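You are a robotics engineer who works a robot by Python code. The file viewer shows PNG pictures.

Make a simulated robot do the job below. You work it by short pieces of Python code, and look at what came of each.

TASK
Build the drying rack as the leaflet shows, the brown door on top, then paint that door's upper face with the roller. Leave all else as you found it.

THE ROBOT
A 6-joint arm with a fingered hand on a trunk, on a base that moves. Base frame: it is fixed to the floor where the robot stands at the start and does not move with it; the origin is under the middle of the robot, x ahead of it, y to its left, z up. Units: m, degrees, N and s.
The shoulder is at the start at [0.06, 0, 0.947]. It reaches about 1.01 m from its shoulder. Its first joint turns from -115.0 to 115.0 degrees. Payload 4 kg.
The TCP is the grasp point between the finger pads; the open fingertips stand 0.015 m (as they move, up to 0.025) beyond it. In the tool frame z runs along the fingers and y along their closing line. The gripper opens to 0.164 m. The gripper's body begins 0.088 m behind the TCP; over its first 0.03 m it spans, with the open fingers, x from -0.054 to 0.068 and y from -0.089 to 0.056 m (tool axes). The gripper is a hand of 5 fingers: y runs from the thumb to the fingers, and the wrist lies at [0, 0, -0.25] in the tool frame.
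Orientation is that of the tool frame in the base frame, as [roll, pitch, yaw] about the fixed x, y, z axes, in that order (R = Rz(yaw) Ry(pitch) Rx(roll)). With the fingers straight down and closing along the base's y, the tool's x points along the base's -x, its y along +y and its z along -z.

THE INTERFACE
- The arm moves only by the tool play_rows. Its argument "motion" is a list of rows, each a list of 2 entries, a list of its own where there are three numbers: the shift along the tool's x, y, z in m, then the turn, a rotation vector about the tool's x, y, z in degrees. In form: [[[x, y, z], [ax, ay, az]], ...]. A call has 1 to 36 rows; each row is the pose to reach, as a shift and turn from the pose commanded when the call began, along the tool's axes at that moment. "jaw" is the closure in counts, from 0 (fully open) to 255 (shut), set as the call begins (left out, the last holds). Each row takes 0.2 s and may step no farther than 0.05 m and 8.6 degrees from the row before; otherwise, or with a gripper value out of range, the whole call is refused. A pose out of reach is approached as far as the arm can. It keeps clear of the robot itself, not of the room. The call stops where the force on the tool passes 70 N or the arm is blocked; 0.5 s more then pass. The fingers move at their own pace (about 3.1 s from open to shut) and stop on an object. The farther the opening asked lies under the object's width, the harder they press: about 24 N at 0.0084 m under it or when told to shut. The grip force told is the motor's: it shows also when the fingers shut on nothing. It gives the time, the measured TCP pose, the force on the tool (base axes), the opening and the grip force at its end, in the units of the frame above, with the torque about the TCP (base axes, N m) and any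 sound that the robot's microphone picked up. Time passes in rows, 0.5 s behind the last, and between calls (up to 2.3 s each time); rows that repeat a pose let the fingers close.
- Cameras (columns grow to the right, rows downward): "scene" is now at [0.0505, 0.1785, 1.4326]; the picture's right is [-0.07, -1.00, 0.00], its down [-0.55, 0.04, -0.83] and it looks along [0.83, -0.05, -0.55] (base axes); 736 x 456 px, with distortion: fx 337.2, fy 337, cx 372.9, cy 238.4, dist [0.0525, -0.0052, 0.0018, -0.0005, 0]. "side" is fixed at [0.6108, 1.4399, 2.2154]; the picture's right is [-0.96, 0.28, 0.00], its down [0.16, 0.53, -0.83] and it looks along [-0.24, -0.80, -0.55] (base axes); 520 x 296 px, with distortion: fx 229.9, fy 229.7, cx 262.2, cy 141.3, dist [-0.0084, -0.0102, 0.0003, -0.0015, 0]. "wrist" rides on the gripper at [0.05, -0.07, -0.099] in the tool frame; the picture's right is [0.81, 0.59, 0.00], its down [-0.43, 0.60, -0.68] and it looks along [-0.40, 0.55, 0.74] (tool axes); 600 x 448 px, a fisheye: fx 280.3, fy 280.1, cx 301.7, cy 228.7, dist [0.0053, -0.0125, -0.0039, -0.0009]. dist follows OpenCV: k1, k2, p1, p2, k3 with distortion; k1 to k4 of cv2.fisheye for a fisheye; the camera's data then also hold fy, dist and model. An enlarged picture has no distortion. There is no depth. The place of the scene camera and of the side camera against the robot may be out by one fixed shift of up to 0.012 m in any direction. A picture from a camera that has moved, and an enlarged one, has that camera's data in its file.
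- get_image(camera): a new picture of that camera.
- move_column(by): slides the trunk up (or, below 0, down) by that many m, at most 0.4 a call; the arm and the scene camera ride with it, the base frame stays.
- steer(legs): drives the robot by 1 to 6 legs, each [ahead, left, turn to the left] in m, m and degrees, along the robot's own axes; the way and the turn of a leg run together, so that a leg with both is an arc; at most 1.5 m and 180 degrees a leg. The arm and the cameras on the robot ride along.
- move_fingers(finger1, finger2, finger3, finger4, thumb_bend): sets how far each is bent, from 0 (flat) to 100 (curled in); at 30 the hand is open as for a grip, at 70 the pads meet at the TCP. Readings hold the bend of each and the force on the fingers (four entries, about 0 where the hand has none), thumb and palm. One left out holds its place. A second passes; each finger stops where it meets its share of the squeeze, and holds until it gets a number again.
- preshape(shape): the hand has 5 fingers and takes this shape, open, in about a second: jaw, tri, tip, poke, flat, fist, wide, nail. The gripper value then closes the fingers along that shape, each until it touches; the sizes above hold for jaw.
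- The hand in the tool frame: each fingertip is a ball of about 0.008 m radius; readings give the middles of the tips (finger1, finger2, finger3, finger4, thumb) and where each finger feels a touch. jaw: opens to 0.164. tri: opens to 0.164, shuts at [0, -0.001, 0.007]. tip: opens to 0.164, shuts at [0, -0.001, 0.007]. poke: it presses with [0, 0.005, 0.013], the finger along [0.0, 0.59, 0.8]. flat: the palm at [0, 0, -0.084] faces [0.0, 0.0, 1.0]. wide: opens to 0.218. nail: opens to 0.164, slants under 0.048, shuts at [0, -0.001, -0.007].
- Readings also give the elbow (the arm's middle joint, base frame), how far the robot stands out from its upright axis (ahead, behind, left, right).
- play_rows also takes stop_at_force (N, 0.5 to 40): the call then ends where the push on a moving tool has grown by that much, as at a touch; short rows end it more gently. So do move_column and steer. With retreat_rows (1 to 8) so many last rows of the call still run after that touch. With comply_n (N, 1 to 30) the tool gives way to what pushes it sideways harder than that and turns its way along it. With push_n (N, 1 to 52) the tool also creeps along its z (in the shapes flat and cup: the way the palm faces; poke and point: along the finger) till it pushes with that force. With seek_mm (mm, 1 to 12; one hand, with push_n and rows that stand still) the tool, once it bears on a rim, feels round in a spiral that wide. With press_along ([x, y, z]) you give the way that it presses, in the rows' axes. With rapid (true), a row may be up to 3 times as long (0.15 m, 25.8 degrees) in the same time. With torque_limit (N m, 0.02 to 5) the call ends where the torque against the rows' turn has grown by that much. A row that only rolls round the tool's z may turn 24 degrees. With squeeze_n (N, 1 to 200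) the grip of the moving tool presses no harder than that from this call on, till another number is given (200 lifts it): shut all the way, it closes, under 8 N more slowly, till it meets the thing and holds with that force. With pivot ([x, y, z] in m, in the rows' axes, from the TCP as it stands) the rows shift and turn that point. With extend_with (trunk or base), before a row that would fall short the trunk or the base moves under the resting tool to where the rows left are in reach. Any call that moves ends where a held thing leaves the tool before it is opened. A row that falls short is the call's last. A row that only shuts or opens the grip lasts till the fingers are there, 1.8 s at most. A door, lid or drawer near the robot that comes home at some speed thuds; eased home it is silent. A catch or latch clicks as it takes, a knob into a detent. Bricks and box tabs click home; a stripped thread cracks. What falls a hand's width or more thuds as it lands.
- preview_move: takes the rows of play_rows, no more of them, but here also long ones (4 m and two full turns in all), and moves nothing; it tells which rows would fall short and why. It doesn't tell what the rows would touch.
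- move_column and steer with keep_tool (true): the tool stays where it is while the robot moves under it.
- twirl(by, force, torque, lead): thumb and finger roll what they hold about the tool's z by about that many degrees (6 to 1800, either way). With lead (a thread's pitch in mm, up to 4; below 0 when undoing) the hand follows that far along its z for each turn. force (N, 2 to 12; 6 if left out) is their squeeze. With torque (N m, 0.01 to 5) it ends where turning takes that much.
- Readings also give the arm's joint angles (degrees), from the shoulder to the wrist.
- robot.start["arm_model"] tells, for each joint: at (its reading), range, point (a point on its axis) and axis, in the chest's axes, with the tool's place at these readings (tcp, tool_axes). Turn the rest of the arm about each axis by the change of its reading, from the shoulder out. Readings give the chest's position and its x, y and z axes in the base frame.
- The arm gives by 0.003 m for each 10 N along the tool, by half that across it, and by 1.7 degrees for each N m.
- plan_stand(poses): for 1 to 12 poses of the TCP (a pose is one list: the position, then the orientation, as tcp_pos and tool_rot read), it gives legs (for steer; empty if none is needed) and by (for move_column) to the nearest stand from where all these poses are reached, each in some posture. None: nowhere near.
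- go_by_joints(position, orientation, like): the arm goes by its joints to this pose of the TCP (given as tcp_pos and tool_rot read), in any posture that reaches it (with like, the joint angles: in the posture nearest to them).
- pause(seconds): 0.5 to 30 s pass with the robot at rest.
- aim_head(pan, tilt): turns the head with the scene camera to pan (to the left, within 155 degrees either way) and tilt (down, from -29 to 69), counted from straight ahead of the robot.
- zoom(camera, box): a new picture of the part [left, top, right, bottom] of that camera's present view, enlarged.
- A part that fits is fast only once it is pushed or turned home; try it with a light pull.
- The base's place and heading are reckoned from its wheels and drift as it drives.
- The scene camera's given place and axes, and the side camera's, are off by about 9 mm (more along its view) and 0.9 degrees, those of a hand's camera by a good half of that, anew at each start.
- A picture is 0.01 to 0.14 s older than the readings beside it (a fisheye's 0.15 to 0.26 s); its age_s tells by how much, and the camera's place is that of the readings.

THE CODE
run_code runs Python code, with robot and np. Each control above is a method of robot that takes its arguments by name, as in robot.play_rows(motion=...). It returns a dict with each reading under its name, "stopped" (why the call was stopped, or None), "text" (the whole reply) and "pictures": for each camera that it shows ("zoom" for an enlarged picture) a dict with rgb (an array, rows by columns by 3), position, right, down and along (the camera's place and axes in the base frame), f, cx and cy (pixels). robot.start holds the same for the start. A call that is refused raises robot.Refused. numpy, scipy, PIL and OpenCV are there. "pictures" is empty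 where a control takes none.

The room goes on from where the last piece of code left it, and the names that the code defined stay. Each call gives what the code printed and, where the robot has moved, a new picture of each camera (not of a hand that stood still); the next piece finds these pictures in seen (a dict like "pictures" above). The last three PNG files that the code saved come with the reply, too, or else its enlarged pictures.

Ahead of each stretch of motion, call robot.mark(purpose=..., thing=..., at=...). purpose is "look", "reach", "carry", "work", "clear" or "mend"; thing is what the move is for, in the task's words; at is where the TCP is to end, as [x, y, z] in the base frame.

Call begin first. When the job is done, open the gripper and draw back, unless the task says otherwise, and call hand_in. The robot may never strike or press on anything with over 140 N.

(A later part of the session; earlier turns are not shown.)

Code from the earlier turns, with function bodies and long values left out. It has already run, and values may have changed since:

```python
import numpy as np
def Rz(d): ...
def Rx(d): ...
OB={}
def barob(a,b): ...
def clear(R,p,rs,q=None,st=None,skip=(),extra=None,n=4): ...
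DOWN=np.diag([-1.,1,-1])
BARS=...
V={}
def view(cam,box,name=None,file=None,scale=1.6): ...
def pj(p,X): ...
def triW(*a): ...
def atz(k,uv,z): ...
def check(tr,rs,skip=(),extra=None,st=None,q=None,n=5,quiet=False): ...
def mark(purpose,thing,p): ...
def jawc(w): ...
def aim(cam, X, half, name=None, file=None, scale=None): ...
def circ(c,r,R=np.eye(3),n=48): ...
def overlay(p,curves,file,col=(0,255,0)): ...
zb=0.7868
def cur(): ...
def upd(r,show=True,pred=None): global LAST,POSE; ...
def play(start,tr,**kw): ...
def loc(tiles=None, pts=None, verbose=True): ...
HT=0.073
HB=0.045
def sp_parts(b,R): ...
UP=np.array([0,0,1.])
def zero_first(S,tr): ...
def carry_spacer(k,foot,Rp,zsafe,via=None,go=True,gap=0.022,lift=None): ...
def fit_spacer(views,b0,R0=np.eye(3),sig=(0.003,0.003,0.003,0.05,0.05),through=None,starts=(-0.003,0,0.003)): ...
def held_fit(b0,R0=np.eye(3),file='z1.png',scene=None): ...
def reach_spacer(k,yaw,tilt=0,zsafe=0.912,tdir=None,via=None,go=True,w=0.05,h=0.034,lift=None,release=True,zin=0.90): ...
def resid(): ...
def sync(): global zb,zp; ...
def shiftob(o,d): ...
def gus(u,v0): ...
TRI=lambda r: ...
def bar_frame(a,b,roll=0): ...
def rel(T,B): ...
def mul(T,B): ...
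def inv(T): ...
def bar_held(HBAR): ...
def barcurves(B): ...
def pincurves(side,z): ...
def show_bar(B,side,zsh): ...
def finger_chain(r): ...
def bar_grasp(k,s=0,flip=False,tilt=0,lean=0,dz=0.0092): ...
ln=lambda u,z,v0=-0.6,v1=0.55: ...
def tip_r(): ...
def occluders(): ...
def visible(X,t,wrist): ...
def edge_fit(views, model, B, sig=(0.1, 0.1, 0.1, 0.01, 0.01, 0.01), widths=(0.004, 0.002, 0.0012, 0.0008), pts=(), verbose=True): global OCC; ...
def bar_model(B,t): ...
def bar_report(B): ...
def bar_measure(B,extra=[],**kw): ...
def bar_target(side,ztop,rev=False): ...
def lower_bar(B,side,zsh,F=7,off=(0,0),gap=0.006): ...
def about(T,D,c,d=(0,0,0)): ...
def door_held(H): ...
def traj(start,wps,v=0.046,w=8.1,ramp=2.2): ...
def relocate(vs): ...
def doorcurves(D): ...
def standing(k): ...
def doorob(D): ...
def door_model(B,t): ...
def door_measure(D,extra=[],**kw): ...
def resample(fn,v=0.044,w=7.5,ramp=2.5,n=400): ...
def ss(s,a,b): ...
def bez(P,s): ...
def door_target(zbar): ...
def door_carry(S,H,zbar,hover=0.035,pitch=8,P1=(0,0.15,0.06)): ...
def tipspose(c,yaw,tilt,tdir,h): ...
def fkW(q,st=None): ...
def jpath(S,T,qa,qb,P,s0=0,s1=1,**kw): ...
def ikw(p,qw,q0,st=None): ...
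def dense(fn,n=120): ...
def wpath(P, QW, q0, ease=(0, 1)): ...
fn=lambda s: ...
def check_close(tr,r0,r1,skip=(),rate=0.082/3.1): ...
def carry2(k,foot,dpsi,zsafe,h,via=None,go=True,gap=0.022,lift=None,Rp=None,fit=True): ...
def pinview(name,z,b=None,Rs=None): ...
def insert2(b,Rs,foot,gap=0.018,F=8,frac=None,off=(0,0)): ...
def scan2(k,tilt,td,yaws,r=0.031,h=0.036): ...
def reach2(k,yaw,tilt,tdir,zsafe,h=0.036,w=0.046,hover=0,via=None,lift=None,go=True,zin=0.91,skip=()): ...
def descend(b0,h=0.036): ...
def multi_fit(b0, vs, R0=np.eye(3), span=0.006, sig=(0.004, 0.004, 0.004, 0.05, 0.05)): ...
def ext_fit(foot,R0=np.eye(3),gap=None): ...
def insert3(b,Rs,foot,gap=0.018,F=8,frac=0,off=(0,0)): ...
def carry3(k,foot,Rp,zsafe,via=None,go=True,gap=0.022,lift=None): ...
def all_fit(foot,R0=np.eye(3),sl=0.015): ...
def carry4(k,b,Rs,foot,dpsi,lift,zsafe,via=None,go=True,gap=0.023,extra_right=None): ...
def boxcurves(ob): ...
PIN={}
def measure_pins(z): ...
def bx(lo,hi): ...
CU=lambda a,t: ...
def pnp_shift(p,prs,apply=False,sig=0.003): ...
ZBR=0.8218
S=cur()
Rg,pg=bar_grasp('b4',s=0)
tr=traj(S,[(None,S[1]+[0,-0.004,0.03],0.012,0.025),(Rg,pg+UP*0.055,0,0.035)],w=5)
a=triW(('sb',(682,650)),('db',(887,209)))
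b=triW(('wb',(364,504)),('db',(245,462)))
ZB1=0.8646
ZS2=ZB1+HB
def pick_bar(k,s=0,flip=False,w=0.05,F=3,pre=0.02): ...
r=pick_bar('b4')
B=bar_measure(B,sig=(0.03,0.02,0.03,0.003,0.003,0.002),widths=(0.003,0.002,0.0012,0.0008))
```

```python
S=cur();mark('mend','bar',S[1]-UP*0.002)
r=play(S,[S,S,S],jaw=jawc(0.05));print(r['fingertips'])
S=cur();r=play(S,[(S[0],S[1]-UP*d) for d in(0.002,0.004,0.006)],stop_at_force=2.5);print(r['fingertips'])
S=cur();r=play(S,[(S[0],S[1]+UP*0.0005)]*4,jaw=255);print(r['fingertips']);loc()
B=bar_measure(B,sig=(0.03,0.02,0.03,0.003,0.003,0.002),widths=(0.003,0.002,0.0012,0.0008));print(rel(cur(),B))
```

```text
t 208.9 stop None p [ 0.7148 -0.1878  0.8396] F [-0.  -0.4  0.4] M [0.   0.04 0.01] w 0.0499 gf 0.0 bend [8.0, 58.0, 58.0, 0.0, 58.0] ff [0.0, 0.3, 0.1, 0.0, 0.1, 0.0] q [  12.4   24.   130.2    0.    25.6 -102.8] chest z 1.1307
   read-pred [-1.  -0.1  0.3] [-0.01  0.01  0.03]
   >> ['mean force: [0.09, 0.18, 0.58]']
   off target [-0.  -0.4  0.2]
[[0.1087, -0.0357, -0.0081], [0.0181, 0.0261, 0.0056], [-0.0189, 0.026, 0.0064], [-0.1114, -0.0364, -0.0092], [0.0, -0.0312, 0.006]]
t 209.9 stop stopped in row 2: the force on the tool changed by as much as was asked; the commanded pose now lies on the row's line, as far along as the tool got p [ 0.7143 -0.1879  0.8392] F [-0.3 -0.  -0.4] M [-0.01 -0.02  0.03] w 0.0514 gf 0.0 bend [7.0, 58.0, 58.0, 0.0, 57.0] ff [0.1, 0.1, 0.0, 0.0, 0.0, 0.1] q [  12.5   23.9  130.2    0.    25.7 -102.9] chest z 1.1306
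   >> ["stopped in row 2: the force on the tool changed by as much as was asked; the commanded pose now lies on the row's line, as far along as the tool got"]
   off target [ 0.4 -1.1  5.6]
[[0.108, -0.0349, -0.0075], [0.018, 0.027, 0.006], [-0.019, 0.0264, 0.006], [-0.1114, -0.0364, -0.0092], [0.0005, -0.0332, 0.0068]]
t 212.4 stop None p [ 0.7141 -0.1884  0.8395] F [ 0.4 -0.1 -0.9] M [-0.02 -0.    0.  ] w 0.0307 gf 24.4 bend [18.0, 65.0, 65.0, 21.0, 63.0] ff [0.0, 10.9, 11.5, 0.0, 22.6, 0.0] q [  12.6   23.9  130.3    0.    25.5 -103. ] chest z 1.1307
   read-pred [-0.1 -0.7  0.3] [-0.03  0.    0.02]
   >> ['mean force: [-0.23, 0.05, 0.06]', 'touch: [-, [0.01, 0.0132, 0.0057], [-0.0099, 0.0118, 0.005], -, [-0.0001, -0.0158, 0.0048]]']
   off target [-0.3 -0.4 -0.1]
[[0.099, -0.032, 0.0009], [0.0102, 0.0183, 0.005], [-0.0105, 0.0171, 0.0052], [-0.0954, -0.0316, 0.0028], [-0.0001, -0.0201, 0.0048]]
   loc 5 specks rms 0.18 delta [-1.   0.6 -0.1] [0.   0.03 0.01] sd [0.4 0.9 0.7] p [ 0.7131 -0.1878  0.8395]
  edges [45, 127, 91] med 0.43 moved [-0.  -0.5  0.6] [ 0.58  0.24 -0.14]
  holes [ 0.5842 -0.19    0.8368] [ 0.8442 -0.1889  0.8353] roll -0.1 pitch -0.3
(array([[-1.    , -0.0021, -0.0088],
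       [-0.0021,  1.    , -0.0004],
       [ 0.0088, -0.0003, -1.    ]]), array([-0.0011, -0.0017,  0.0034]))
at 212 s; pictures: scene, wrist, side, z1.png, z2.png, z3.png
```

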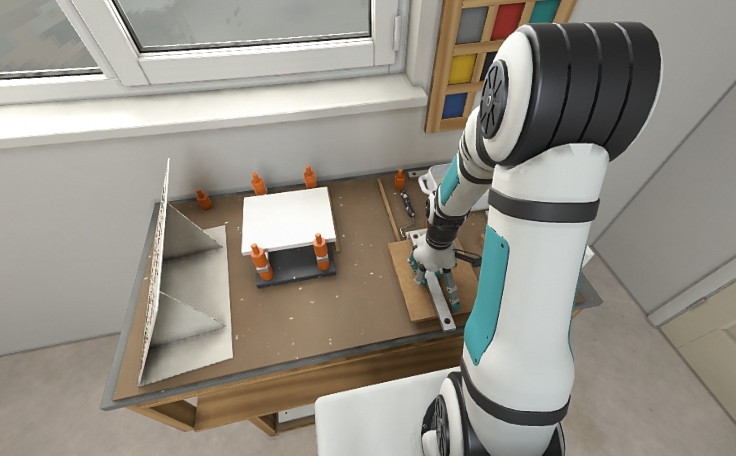

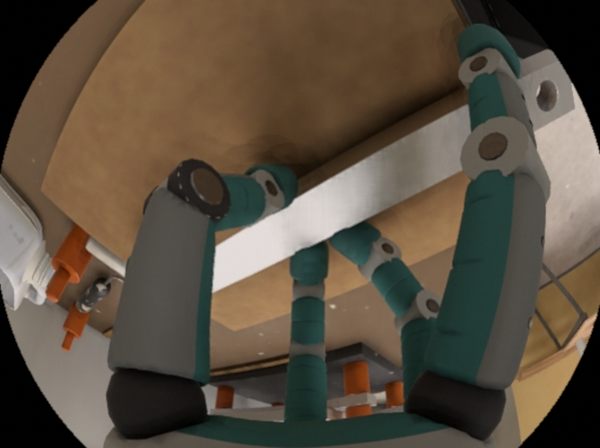

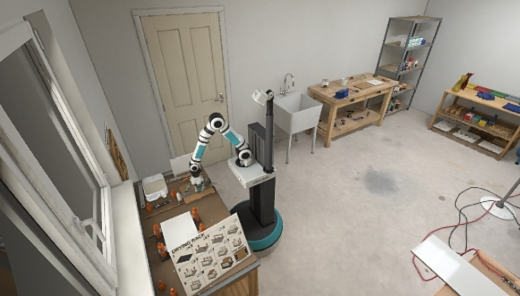

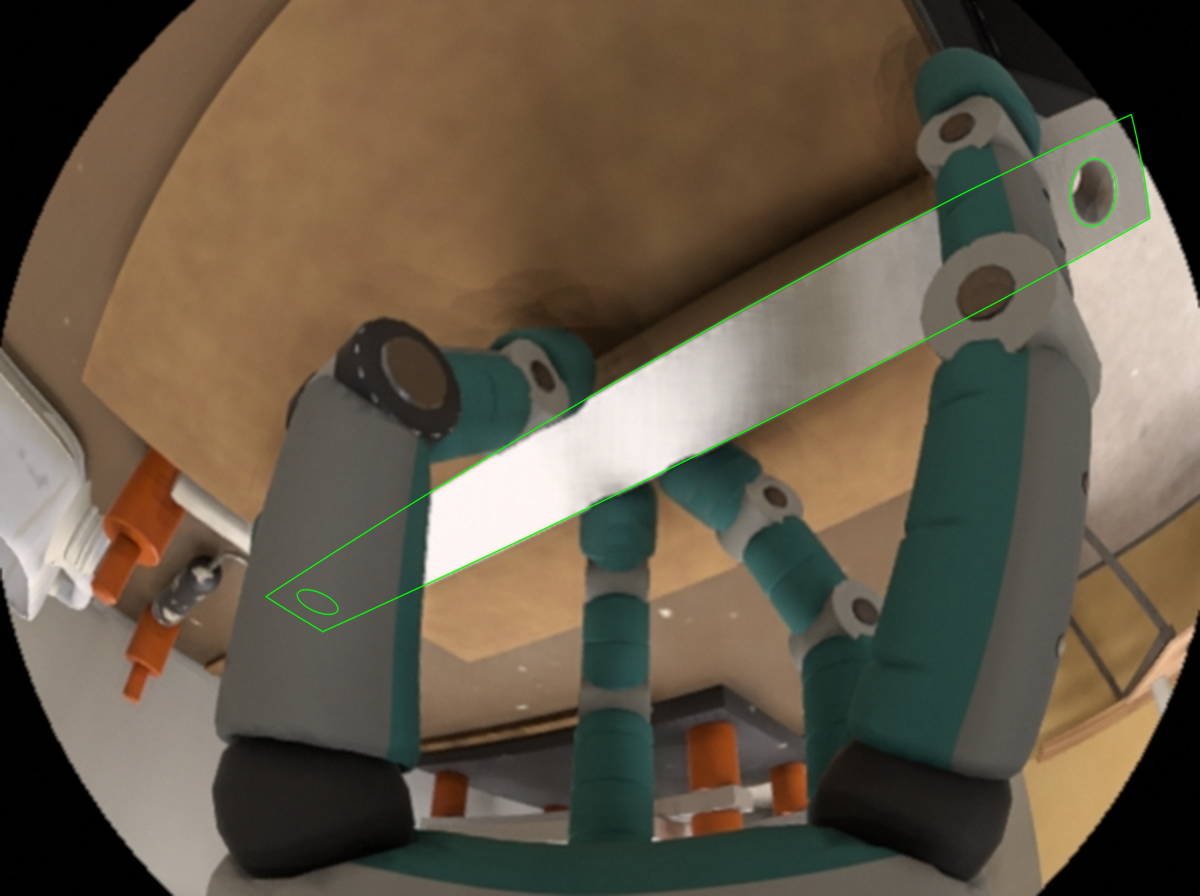

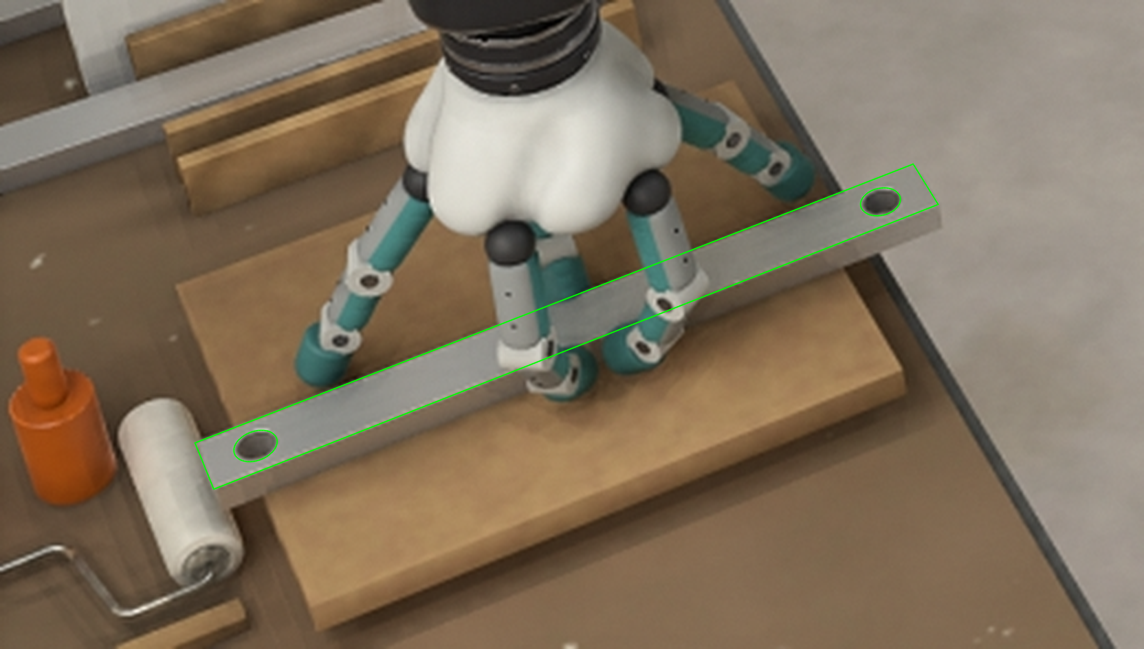

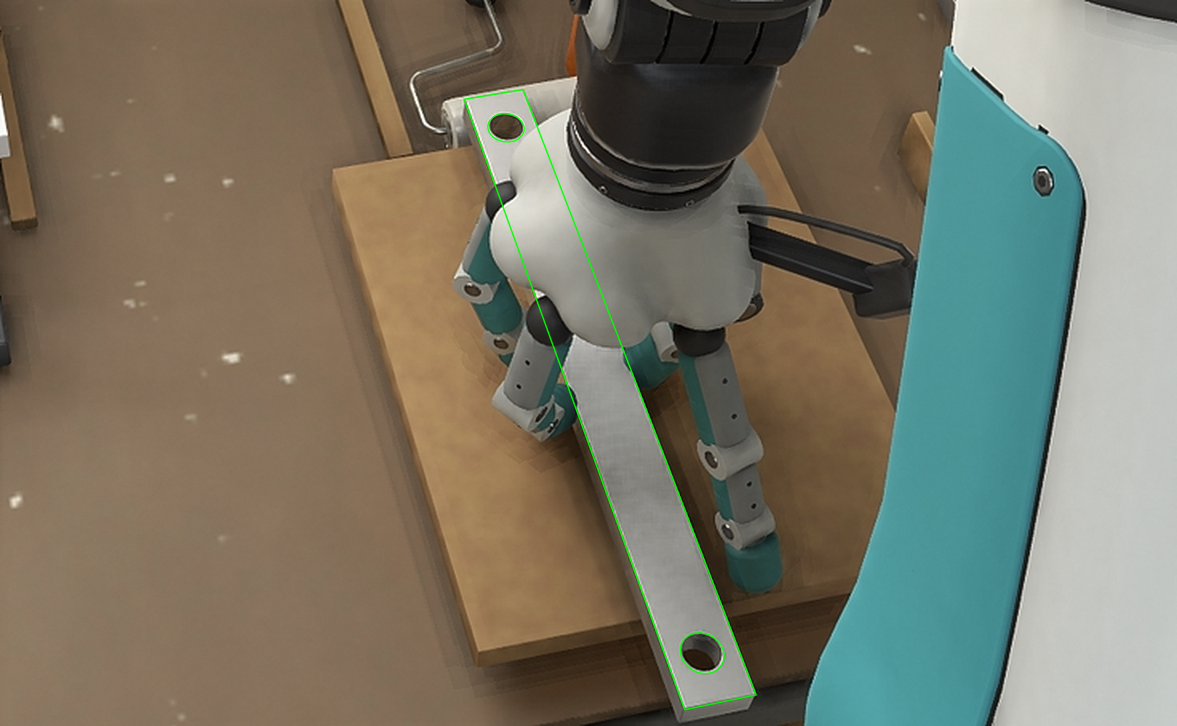

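```python
def bar_tgt(side,ztop,rev=False):
    a,b=np.r_[PIN['n'+side][:2],ztop],np.r_[PIN['f'+side][:2],ztop]
    return bar_frame(b,a) if rev else bar_frame(a,b)
def carry_bar(k,B,side,zsh,via,gap=0.009,rev=False,go=True,pre=None,rs=None,w=8.1,v=0.046):
    S=cur();H=rel(S,B);Bt=bar_tgt(side,zsh+0.014+(HT-HB)+gap,rev);T=mul(Bt,inv(H))
    if pre is not None: T=about(T,pre,T[1])
    tr=traj(S,via(S,T)+[(T[0],T[1],0,0.025)],w=w,v=v);ob=OB.pop(k)
    e,bb,_=check(tr[1:],rs or [0.095,0.021,0.021,0.095,0.021],extra=bar_held(H))
    if not go or e>0.5 or bb[0][0]<0.003: OB[k]=ob;print('NOT MOVED');return
    mark('carry','bar',T[1]-UP*(HT-HB+gap));r=play(S,tr);loc()
    return mul(cur(),H)
def pins2(side): return sum([[circ(PIN[n+side],0.0055),circ(PIN[n+side]-UP*(HT-HB),0.016)] for n in 'nf'],[])
B1=carry_bar('b4',B,'l',ZS2,lambda S,T:[(None,S[1]+[0,0,0.07],0.04),(None,[0.83,-0.08,0.99],0.06),(T[0],T[1]+UP*0.02,0.03)])
if B1: B=bar_measure(B1,pins2('l'));print(PIN)
```

```text
16 rows; ik err 0.0 qmin [ -29.   14.   57.   -0.   31. -103.] qmax [ 12.  53. 131.  -0.  70. -62.] dq 9.0 
   [(0.0092, 'fl2', 'held', 15), (0.0092, 'nl2', 'held', 15), (0.0324, 'nr2', 'held', 9), (0.0364, 'brown', 'held', 0), (0.0371, 'roller', 'held', 0)]
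t 216.9 stop None p [0.9488 0.2293 0.965 ] F [-0.2 -0.3 -1.4] M [ 0.    0.   -0.01] w 0.0305 gf 23.8 bend [27.0, 65.0, 65.0, 26.0, 63.0] ff [0.1, 13.2, 13.5, 0.0, 26.8, 0.1] q [-28.3  52.   57.6  -0.2  69.8 -62.1] chest z 1.1306
   read-pred [1.6 0.3 2.1] [ 0.03 -0.17  0.28]
   >> ['touch: [-, [0.012, 0.0112, 0.0053], [-0.0121, 0.0113, 0.0048], -, [0.0004, -0.0172, 0.0059]]']
   off target [ 0.9 -0.1  1. ]
   loc: too few specks
  edges [54, 128, 52] med 0.45 moved [ 1.  -1.6  0.5] [ 1.13 -0.31 -0.05]
  holes [0.8202 0.2263 0.9612] [1.0802 0.2265 0.9629] roll 1.1 pitch 0.4
{'nl': array([0.8186, 0.2282, 0.9376]), 'nr': array([0.8201, 0.0765, 0.9377]), 'fl': array([1.0779, 0.2281, 0.9376]), 'fr': array([1.0796, 0.0784, 0.9377])}
at 217 s; pictures: scene, wrist, side, z1.png, z2.png, z3.png
```

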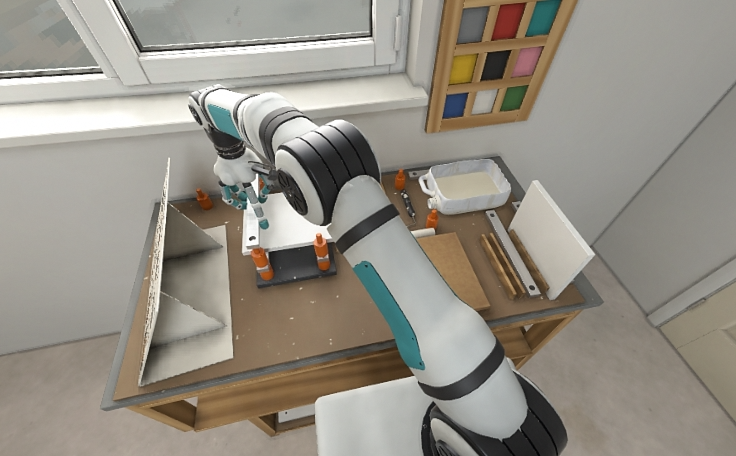

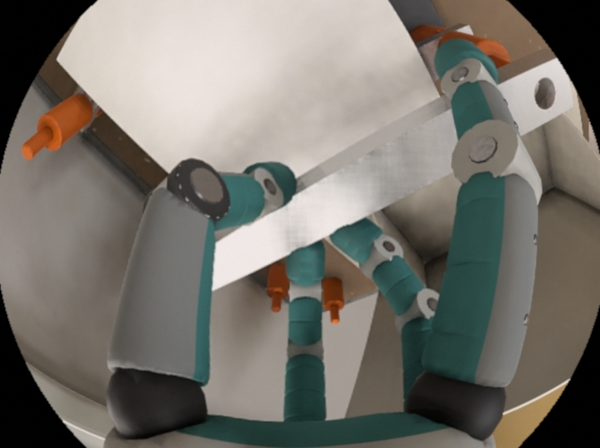

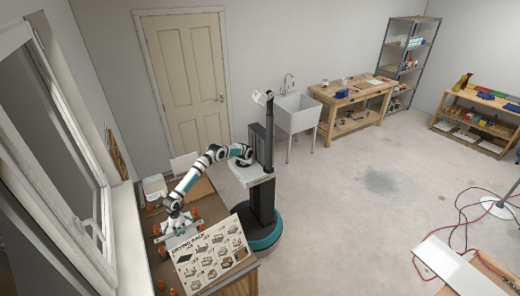

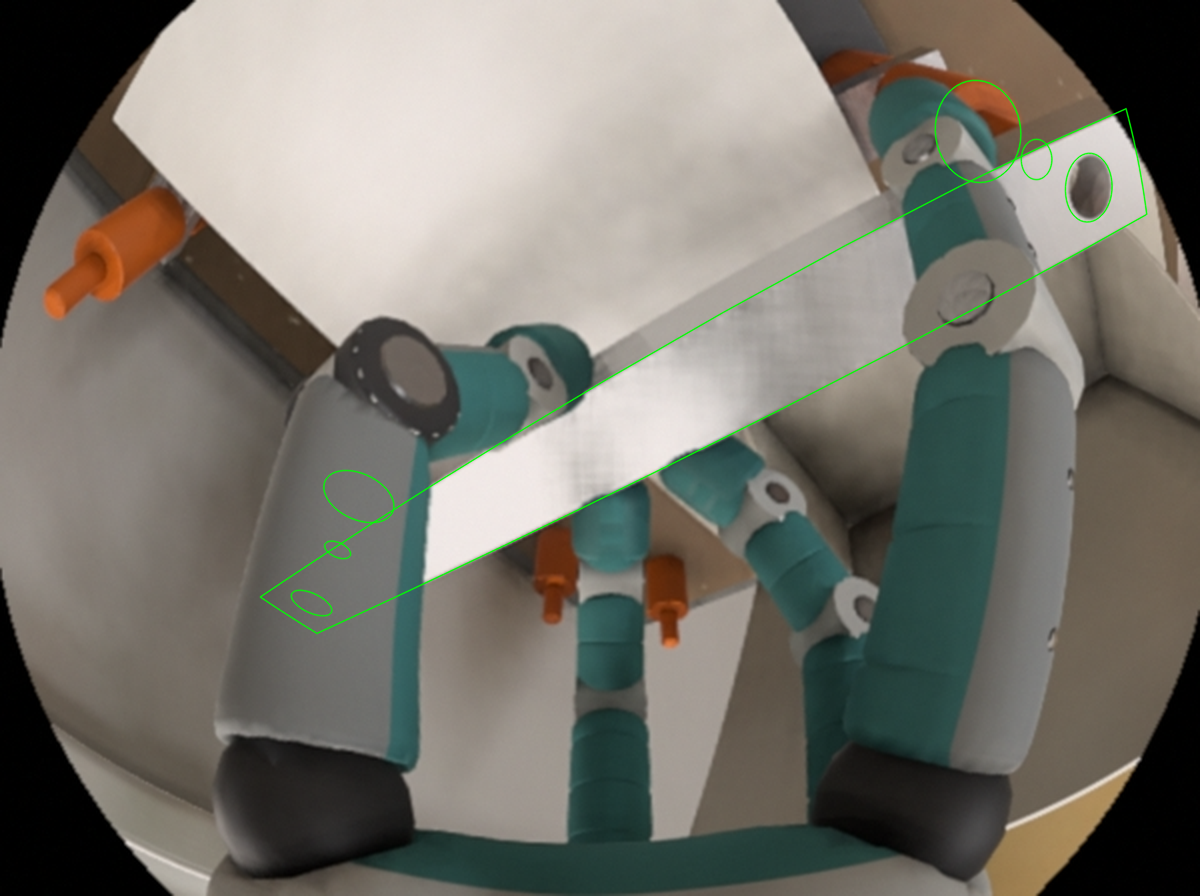

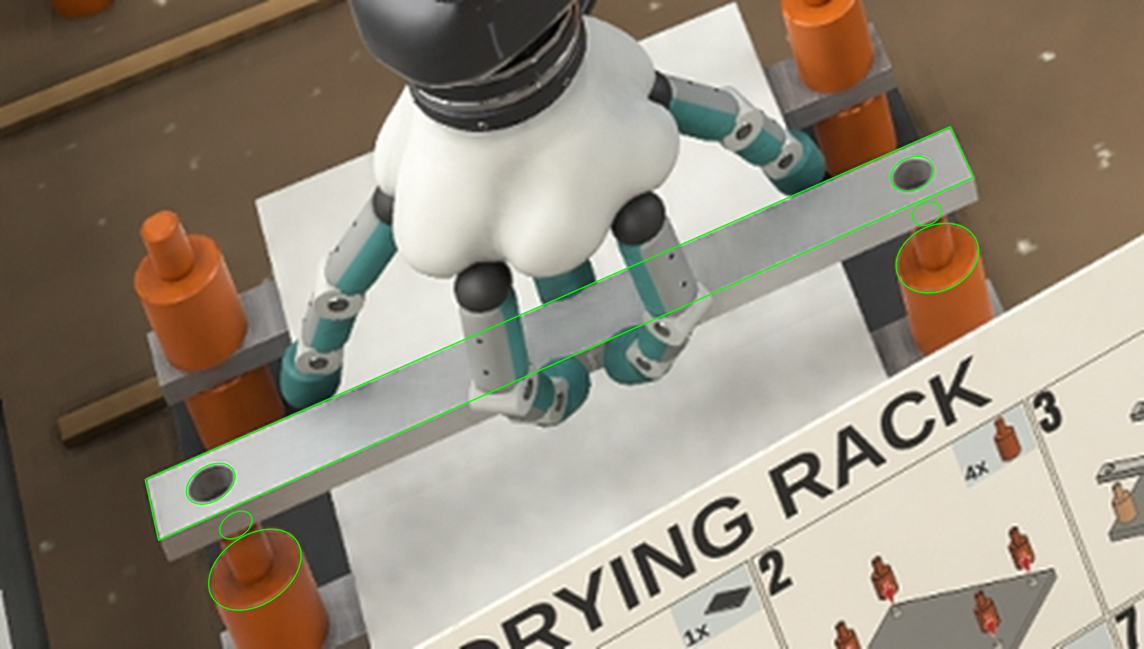

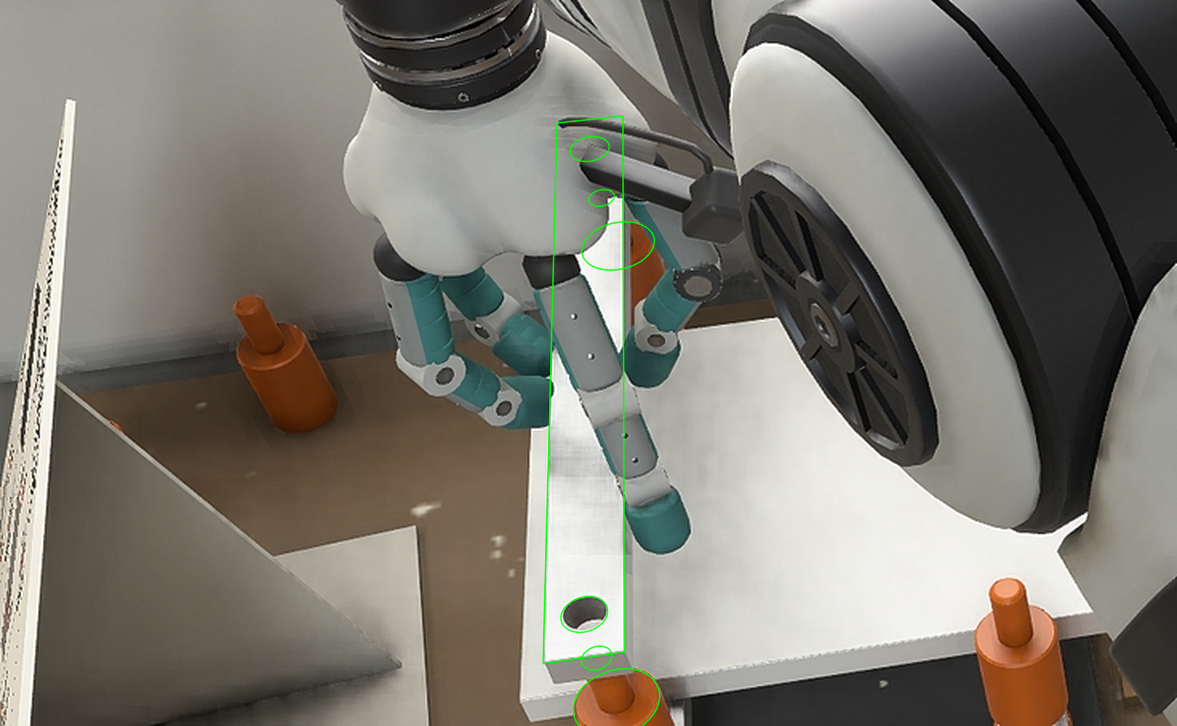

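```python
def lower2(B,side,zsh,F=6,off=(0,0),gap=0.006,pre=None):
    S=cur();H=rel(S,B);Bt=bar_tgt(side,zsh+0.014,B[0][0,0]<0);T=mul((Bt[0],Bt[1]+np.r_[off,0]),inv(H));h=HT-HB+gap
    if pre is not None: T=about(T,pre,T[1])
    tr=traj(S,[(T[0],T[1]+UP*h,0,0.005)],w=1.2,ramp=1)+[(T[0],T[1]+UP*d) for d in np.r_[np.arange(h-0.004,0.002,-0.0048),0,-0.002,-0.004]]
    r=play(S,tr,stop_at_force=F);loc();print('   above seat',((cur()[1]-T[1])*1000).round(1));return mul(cur(),H)
B=lower2(B,'l',ZS2,off=(0.0002,-0.0003))
B=bar_measure(B,pins2('l'))
```

```text
t 220.1 stop stopped in row 12: the force on the tool changed by as much as was asked; the commanded pose now lies on the row's line, as far along as the tool got p [0.9466 0.2305 0.9289] F [-0.1  0.2  1.2] M [ 0.02 -0.01  0.01] w 0.0302 gf 23.8 bend [27.0, 65.0, 65.0, 26.0, 63.0] ff [0.0, 13.4, 13.3, 0.0, 27.2, 0.0] q [-28.8  54.8  58.   -1.1  67.2 -61.2] chest z 1.1305
   >> ['touch: [-, [0.0119, 0.0124, 0.005], [-0.0115, 0.0112, 0.0053], -, [-0.0006, -0.0169, 0.0057]]', "stopped in row 12: the force on the tool changed by as much as was asked; the commanded pose now lies on the row's line, as far along as the tool got"]
   off target [ 0.3 -0.6  6.5]
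   loc: too few specks
   above seat [ 0.3 -0.6  2.5]
  edges [48, 120, 56] med 0.32 moved [-0.6  1.4 -2. ] [-0.42  0.09 -0.12]
  holes [0.8182 0.2285 0.9241] [1.0782 0.2287 0.9241] roll -0.3 pitch 0.0
at 220 s; pictures: scene, wrist, side, z1.png, z2.png, z3.png
```

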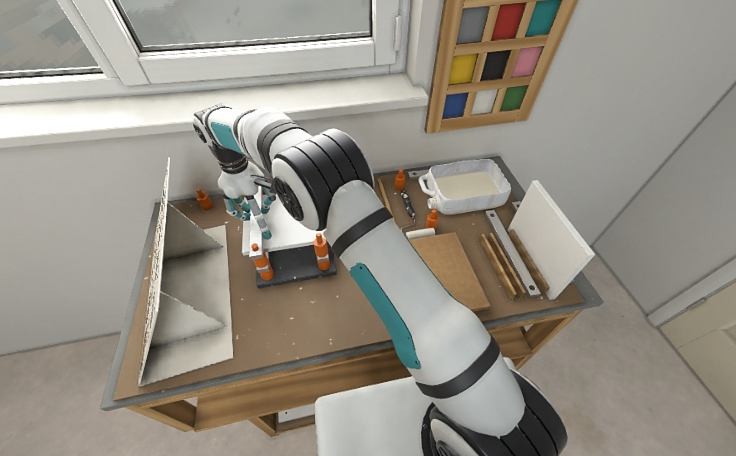

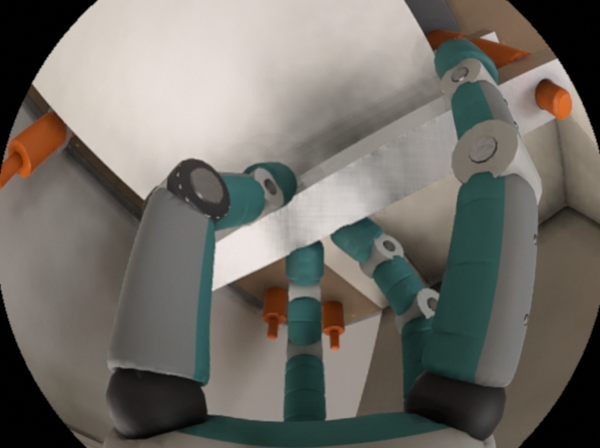

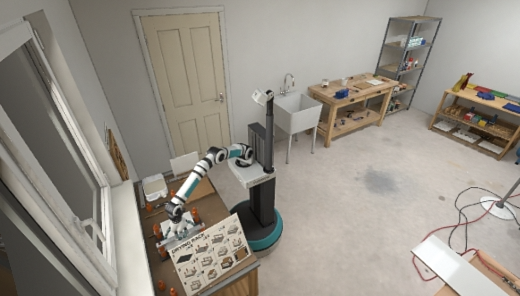

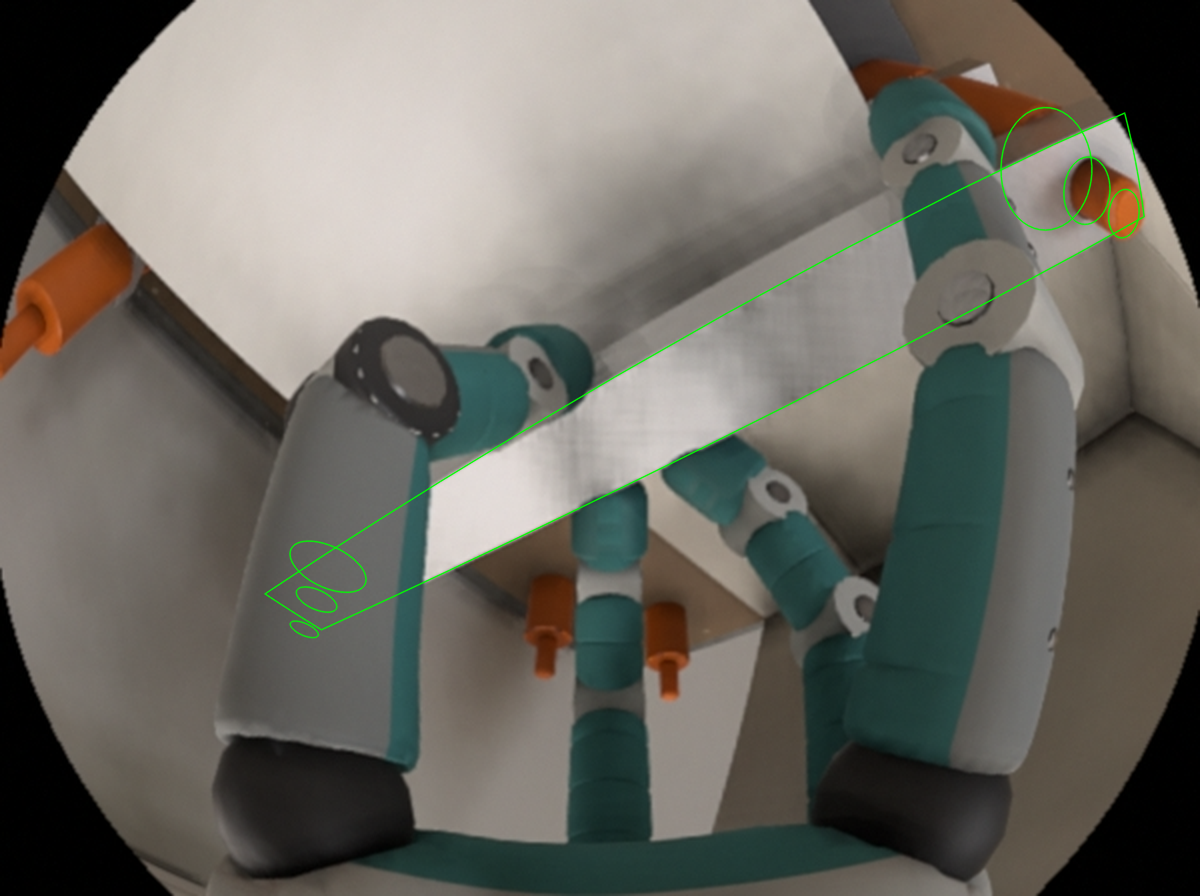

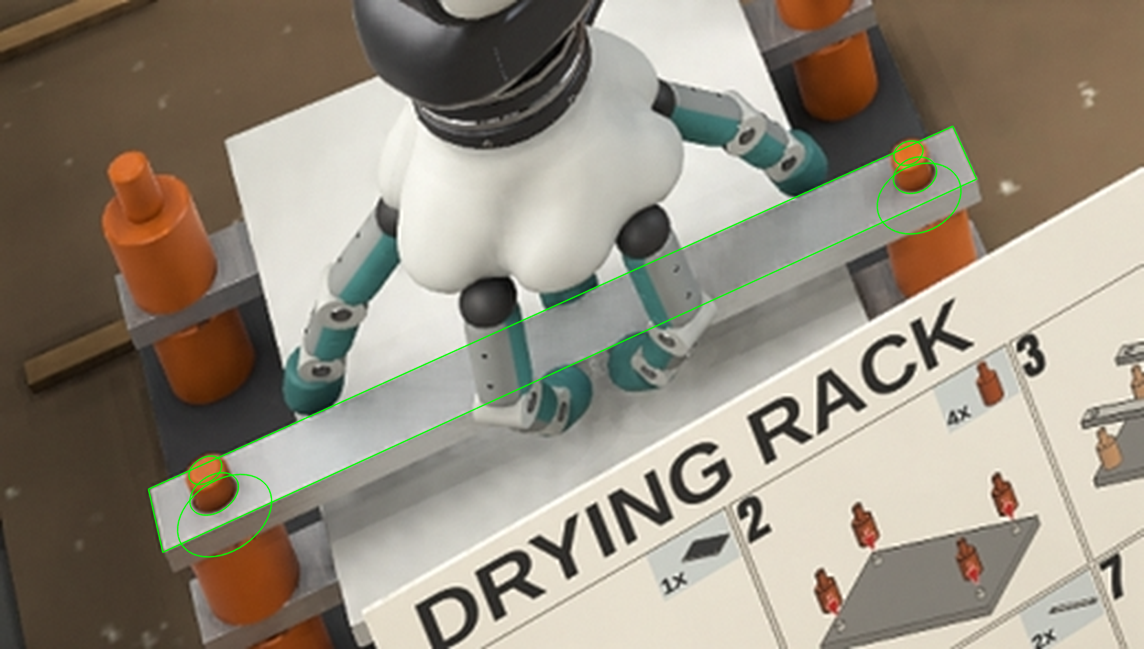

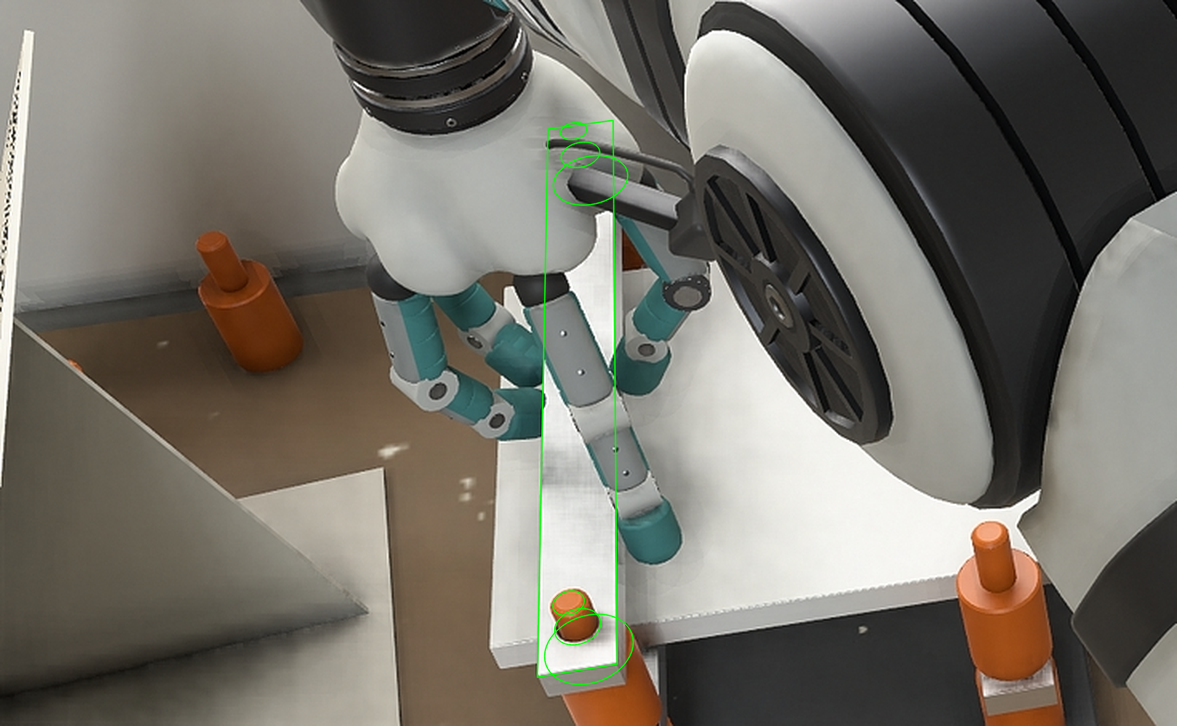

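```python
OB['bl2']=barob(B[1]-B[0][:,0]*0.13,B[1]+B[0][:,0]*0.13);ZB2=0.9241
B6=bar_frame(*BARS['b6'])
p=aim('scene',np.array([0.66,-0.55,0.80]),0.14,'e1');overlay(p,barcurves(B6)+boxcurves(OB['d2']),'z1.png')
p=aim('scene',np.array([1.0,-0.53,0.80]),0.2,'e2');overlay(p,barcurves(B6),'z2.png')
p=aim('side',np.array([0.92,-0.55,0.80]),0.2,'e3');overlay(p,barcurves(B6)+boxcurves(OB['d2']),'z3.png')
print(OB['bench'])
```

```text
('b', array([ 0.885 , -0.0193,  0.769 ]), array([[1., 0., 0.],
       [0., 1., 0.],
       [0., 0., 1.]]), array([0.305 , 0.5955, 0.0179]))
at 220 s; pictures: z1.png, z2.png, z3.png
```

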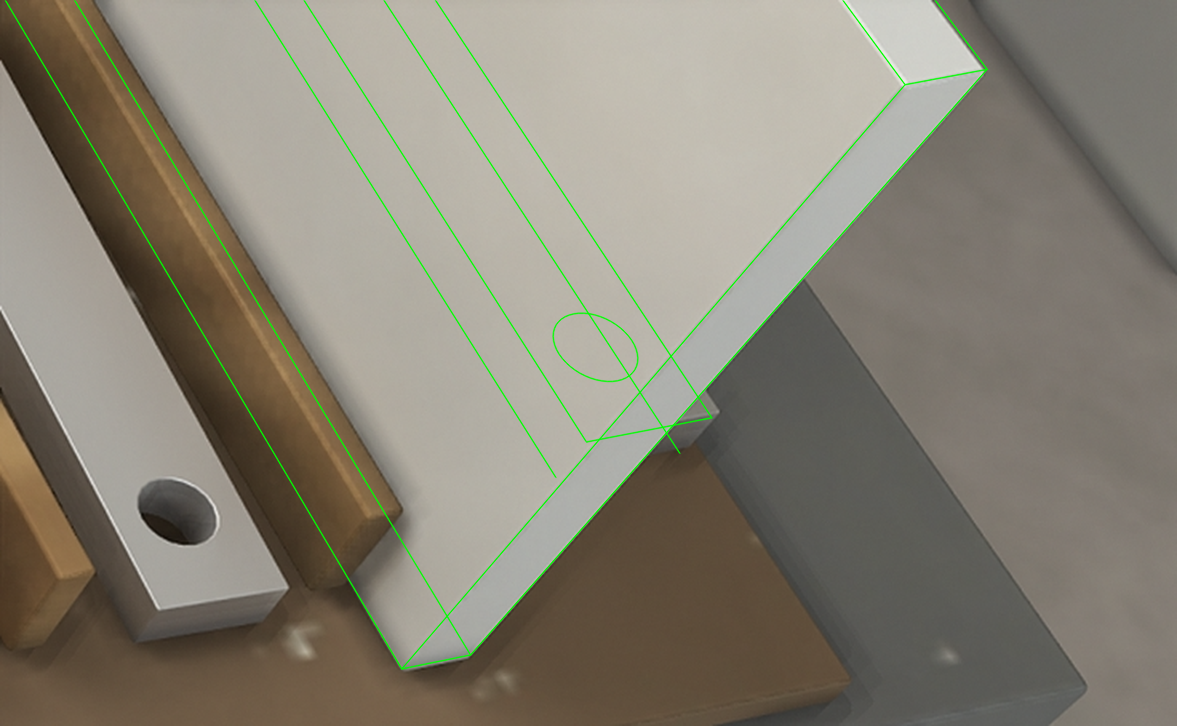

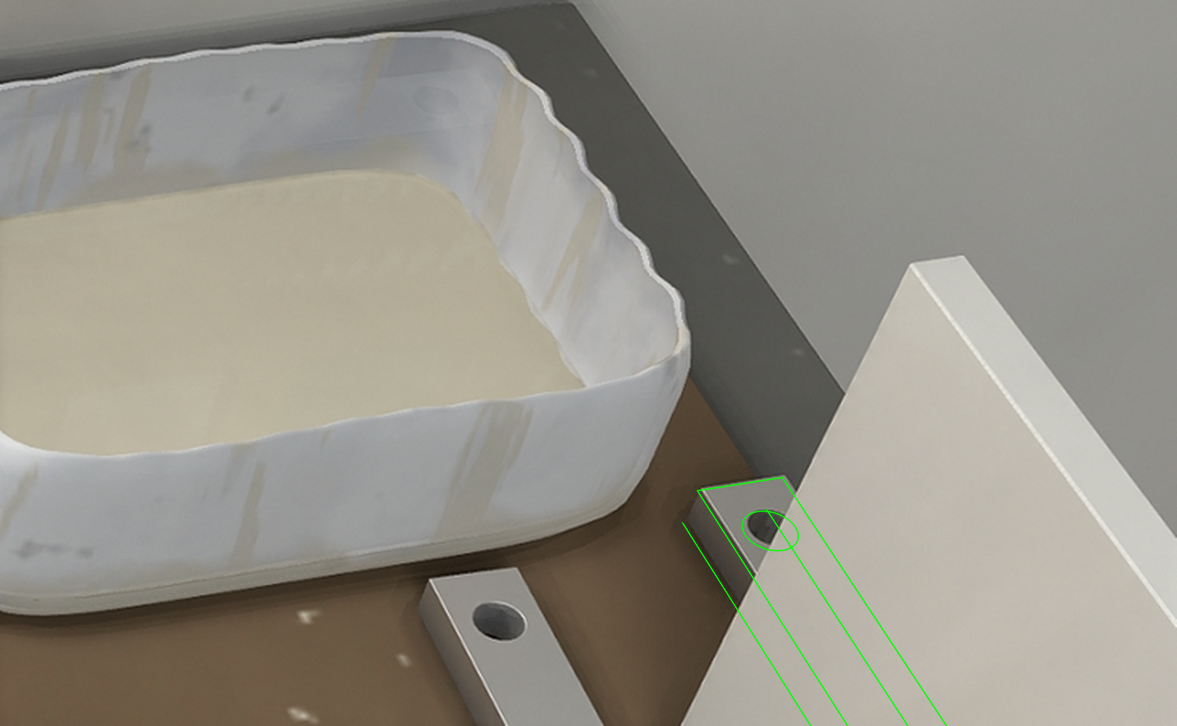

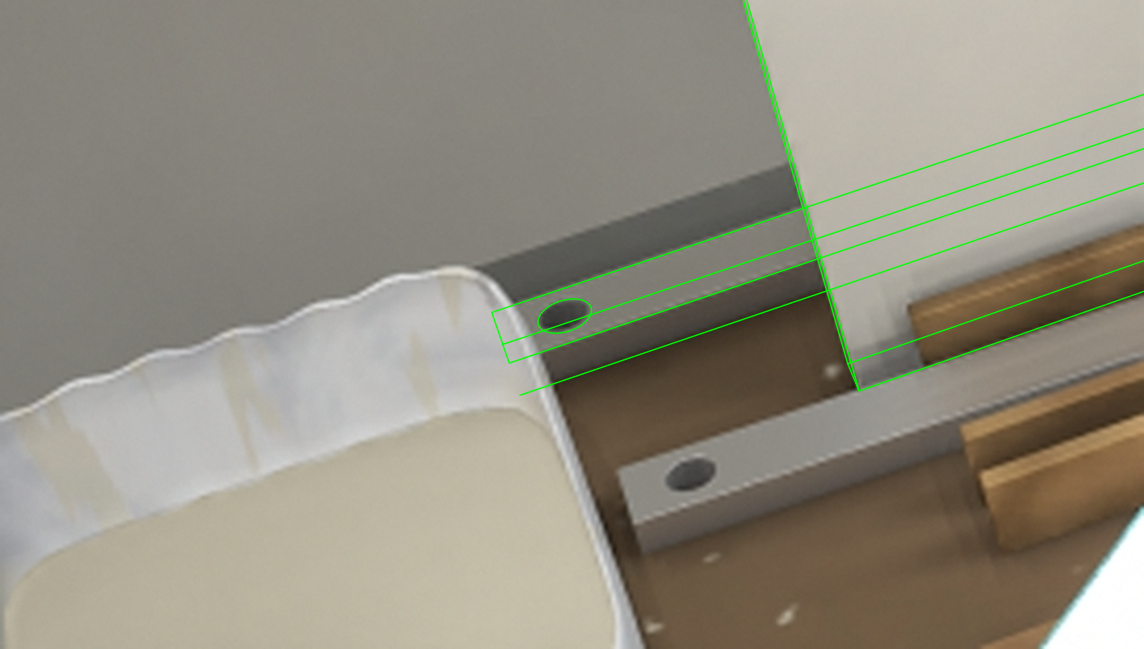

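```python
m=atz('e1',(848,682),zb);print('mat corner',m)
for z in [0.779,0.781,0.783]: print(z,pj(V['e1'],np.r_[m[:2],z]),atz('e1',(1085,688),z),atz('e2',(572,3),z),atz('e3',(790,163),z),atz('e3',(490,263),z))
print(atz('e1',(718,411),0.8008),atz('e2',(702,489),0.8008),atz('e2',(786,476),0.8008),atz('e1',(690,447),zb),atz('e2',(692,380),zb))
p=aim('scene',np.array([0.585,-0.57,0.785]),0.045,'e4');overlay(p,[np.array([np.r_[m[:2],zb],np.r_[m[:2],zb-0.006]])],'z1.png')
```

```text
mat corner [ 0.5894 -0.5691  0.7869]
0.779 [827.3267 701.046 ] [ 0.5817 -0.621   0.779 ] [ 1.1932 -0.6182  0.779 ] [ 0.8413 -0.6186  0.779 ] [ 0.939  -0.6182  0.779 ]
0.781 [832.2251 696.2903] [ 0.5809 -0.6193  0.781 ] [ 1.191  -0.6165  0.781 ] [ 0.8415 -0.6161  0.781 ] [ 0.939  -0.6156  0.781 ]
0.783 [837.1408 691.5179] [ 0.5802 -0.6176  0.783 ] [ 1.1887 -0.6148  0.783 ] [ 0.8416 -0.6135  0.783 ] [ 0.939 -0.613  0.783]
[ 0.6445 -0.5676  0.8008] [ 0.9436 -0.5387  0.8008] [ 0.9436 -0.5665  0.8008] [ 0.6443 -0.5682  0.7869] [ 1.0006 -0.568   0.7869]
at 220 s; pictures: z1.png
```

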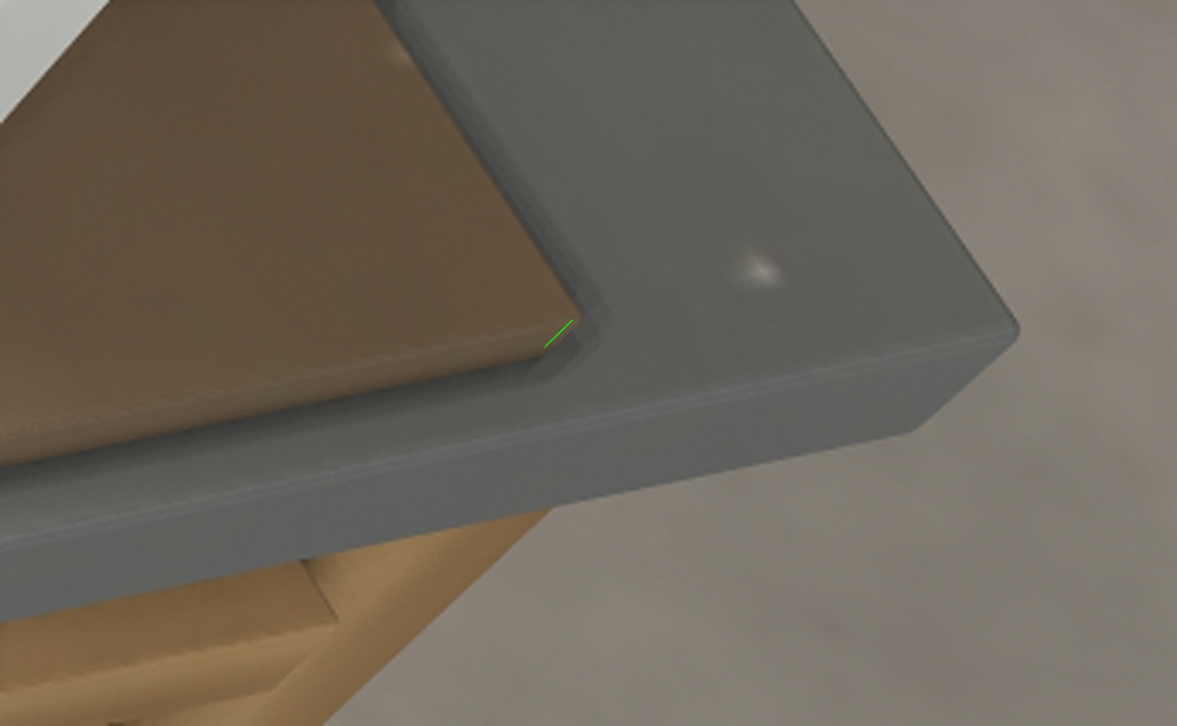

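```python
OB['bench']=('u',[bx([0.589,-0.5688,0.77],[1.185,0.55,zb]),bx([0.58,-0.62,0.757],[1.193,0.58,0.779])])
BARS['b6']=(np.array([0.6642,-0.5535,0.8008]),np.array([0.9236,-0.5527,0.8008]));OB['b6']=barob(*BARS['b6'])
c6=(BARS['b6'][0]+BARS['b6'][1])/2
Rg=Rx(9)@Rz(0.18)@DOWN;print(Rg[:,2])
rr=0.031
tip=np.array([0,0.81*rr,0.0065]);pg=np.array([c6[0],c6[1]+0.0238,zb+0.0095])-Rg@tip;print(pg,pg+Rg@[0,-rr,0.0065])
for d in [0,0.01,0.02,0.04,0.07]:
    print(d,clear(Rg,pg+[0,-max(0,d-0.012)*0.35,d],TRI(rr))[:4])
S=cur();ph=pg+[0,-0.010,0.04]
tr=[S]+traj(S,[(None,S[1]+UP*0.05,0.03),(Rz(-3)@Rx(4)@DOWN,[0.85,-0.33,1.035],0.1),(Rg,[0.80,-0.585,1.035],0.05),(Rg,ph+[0,-0.01,0.06],0.04),(Rg,ph,0,0.03)])
e,bb,_=check(tr[1:],TRI(rr))
```

```text
[ 0.      0.1564 -0.9877]
[ 0.794  -0.5551  0.7989] [ 0.7941 -0.5847  0.7876]
0 [(-0.0011, 'bench', 't5'), (0.0003, 'hold2', 'f3'), (0.0012, 'b6', 't2'), (0.0048, 'd2', 'f2')]
0.01 [(0.002, 'hold2', 'f3'), (0.0021, 'b6', 't2'), (0.0048, 'd2', 'f2'), (0.0089, 'bench', 't5')]
0.02 [(0.0073, 'b6', 't2'), (0.0076, 'd2', 'f2'), (0.0087, 'hold2', 'f3'), (0.0184, 'bench', 't5')]
0.04 [(0.0146, 'd2', 'f2'), (0.0258, 'b6', 't2'), (0.0269, 'hold2', 't3'), (0.0385, 'bench', 't5')]
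0.07 [(0.0251, 'd2', 'f2'), (0.0547, 'hold2', 't3'), (0.0558, 'b6', 't2'), (0.0689, 'bench', 't5')]
28 rows; ik err 0.8 qmin [ -29.   24.   55.   -1.   59. -141.] qmax [ 48.  60.  96.   7.  81. -61.] dq 8.0 
   [(0.0054, 'bl2', 't2', 0), (0.0148, 'd2', 'f2', 27), (0.0235, 'nl2', 't1', 0), (0.0256, 'fl2', 't4', 0), (0.0258, 'b6', 't2', 27)]
at 220 s; pictures: none, as the robot has not moved
```

```python
tr=[S]+traj(S,[(None,S[1]+UP*0.045,0.025),(Rz(-3)@Rx(4)@DOWN,[0.83,-0.28,1.03],0.1),(Rg,[0.79,-0.585,1.03],0.05),(Rg,ph+[0,-0.01,0.06],0.04),(Rg,ph,0,0.03)])
e,bb,_=check(tr[1:],TRI(rr))
if e<0.5 and bb[0][0]>0.003:
    mark('reach','bar',pg);play(S,tr,jaw=jawc(0.046));loc()
    B6=bar_frame(*BARS['b6']);cs=barcurves(B6)+boxcurves(OB['d2'])+boxcurves(OB['hold2'][1][1])
    overlay(view('wrist',None,'wb',None,2),cs,'z1.png');overlay(view('wrist',[170,60,470,300],'wz',None,1.8),cs,'z2.png')
```

```text
27 rows; ik err 0.0 qmin [ -29.   21.   58.   -1.   58. -141.] qmax [ 48.  60. 101.   7.  80. -61.] dq 9.0 
   [(0.0057, 'bl2', 't2', 0), (0.0148, 'd2', 'f2', 26), (0.0238, 'nl2', 't1', 0), (0.0258, 'b6', 't2', 26), (0.0259, 'fl2', 't4', 0)]
t 227.8 stop None p [ 0.793  -0.5651  0.8394] F [ 0.1  0.2 -0.1] M [-0.04  0.01 -0.02] w 0.0474 gf 0.0 bend [8.0, 59.0, 59.0, 0.0, 58.0] ff [0.0, 0.0, 0.1, 0.0, 0.0, 0.1] q [  47.3   58.9   64.6    6.8   63.4 -140.6] chest z 1.1315
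   read-pred [-2.4  0.1  1.3] [ 0.1   0.13 -0.39]
   off target [-0.9  0.   0.5]
   loc: too few specks
at 228 s; pictures: scene, wrist, side, z1.png, z2.png
```

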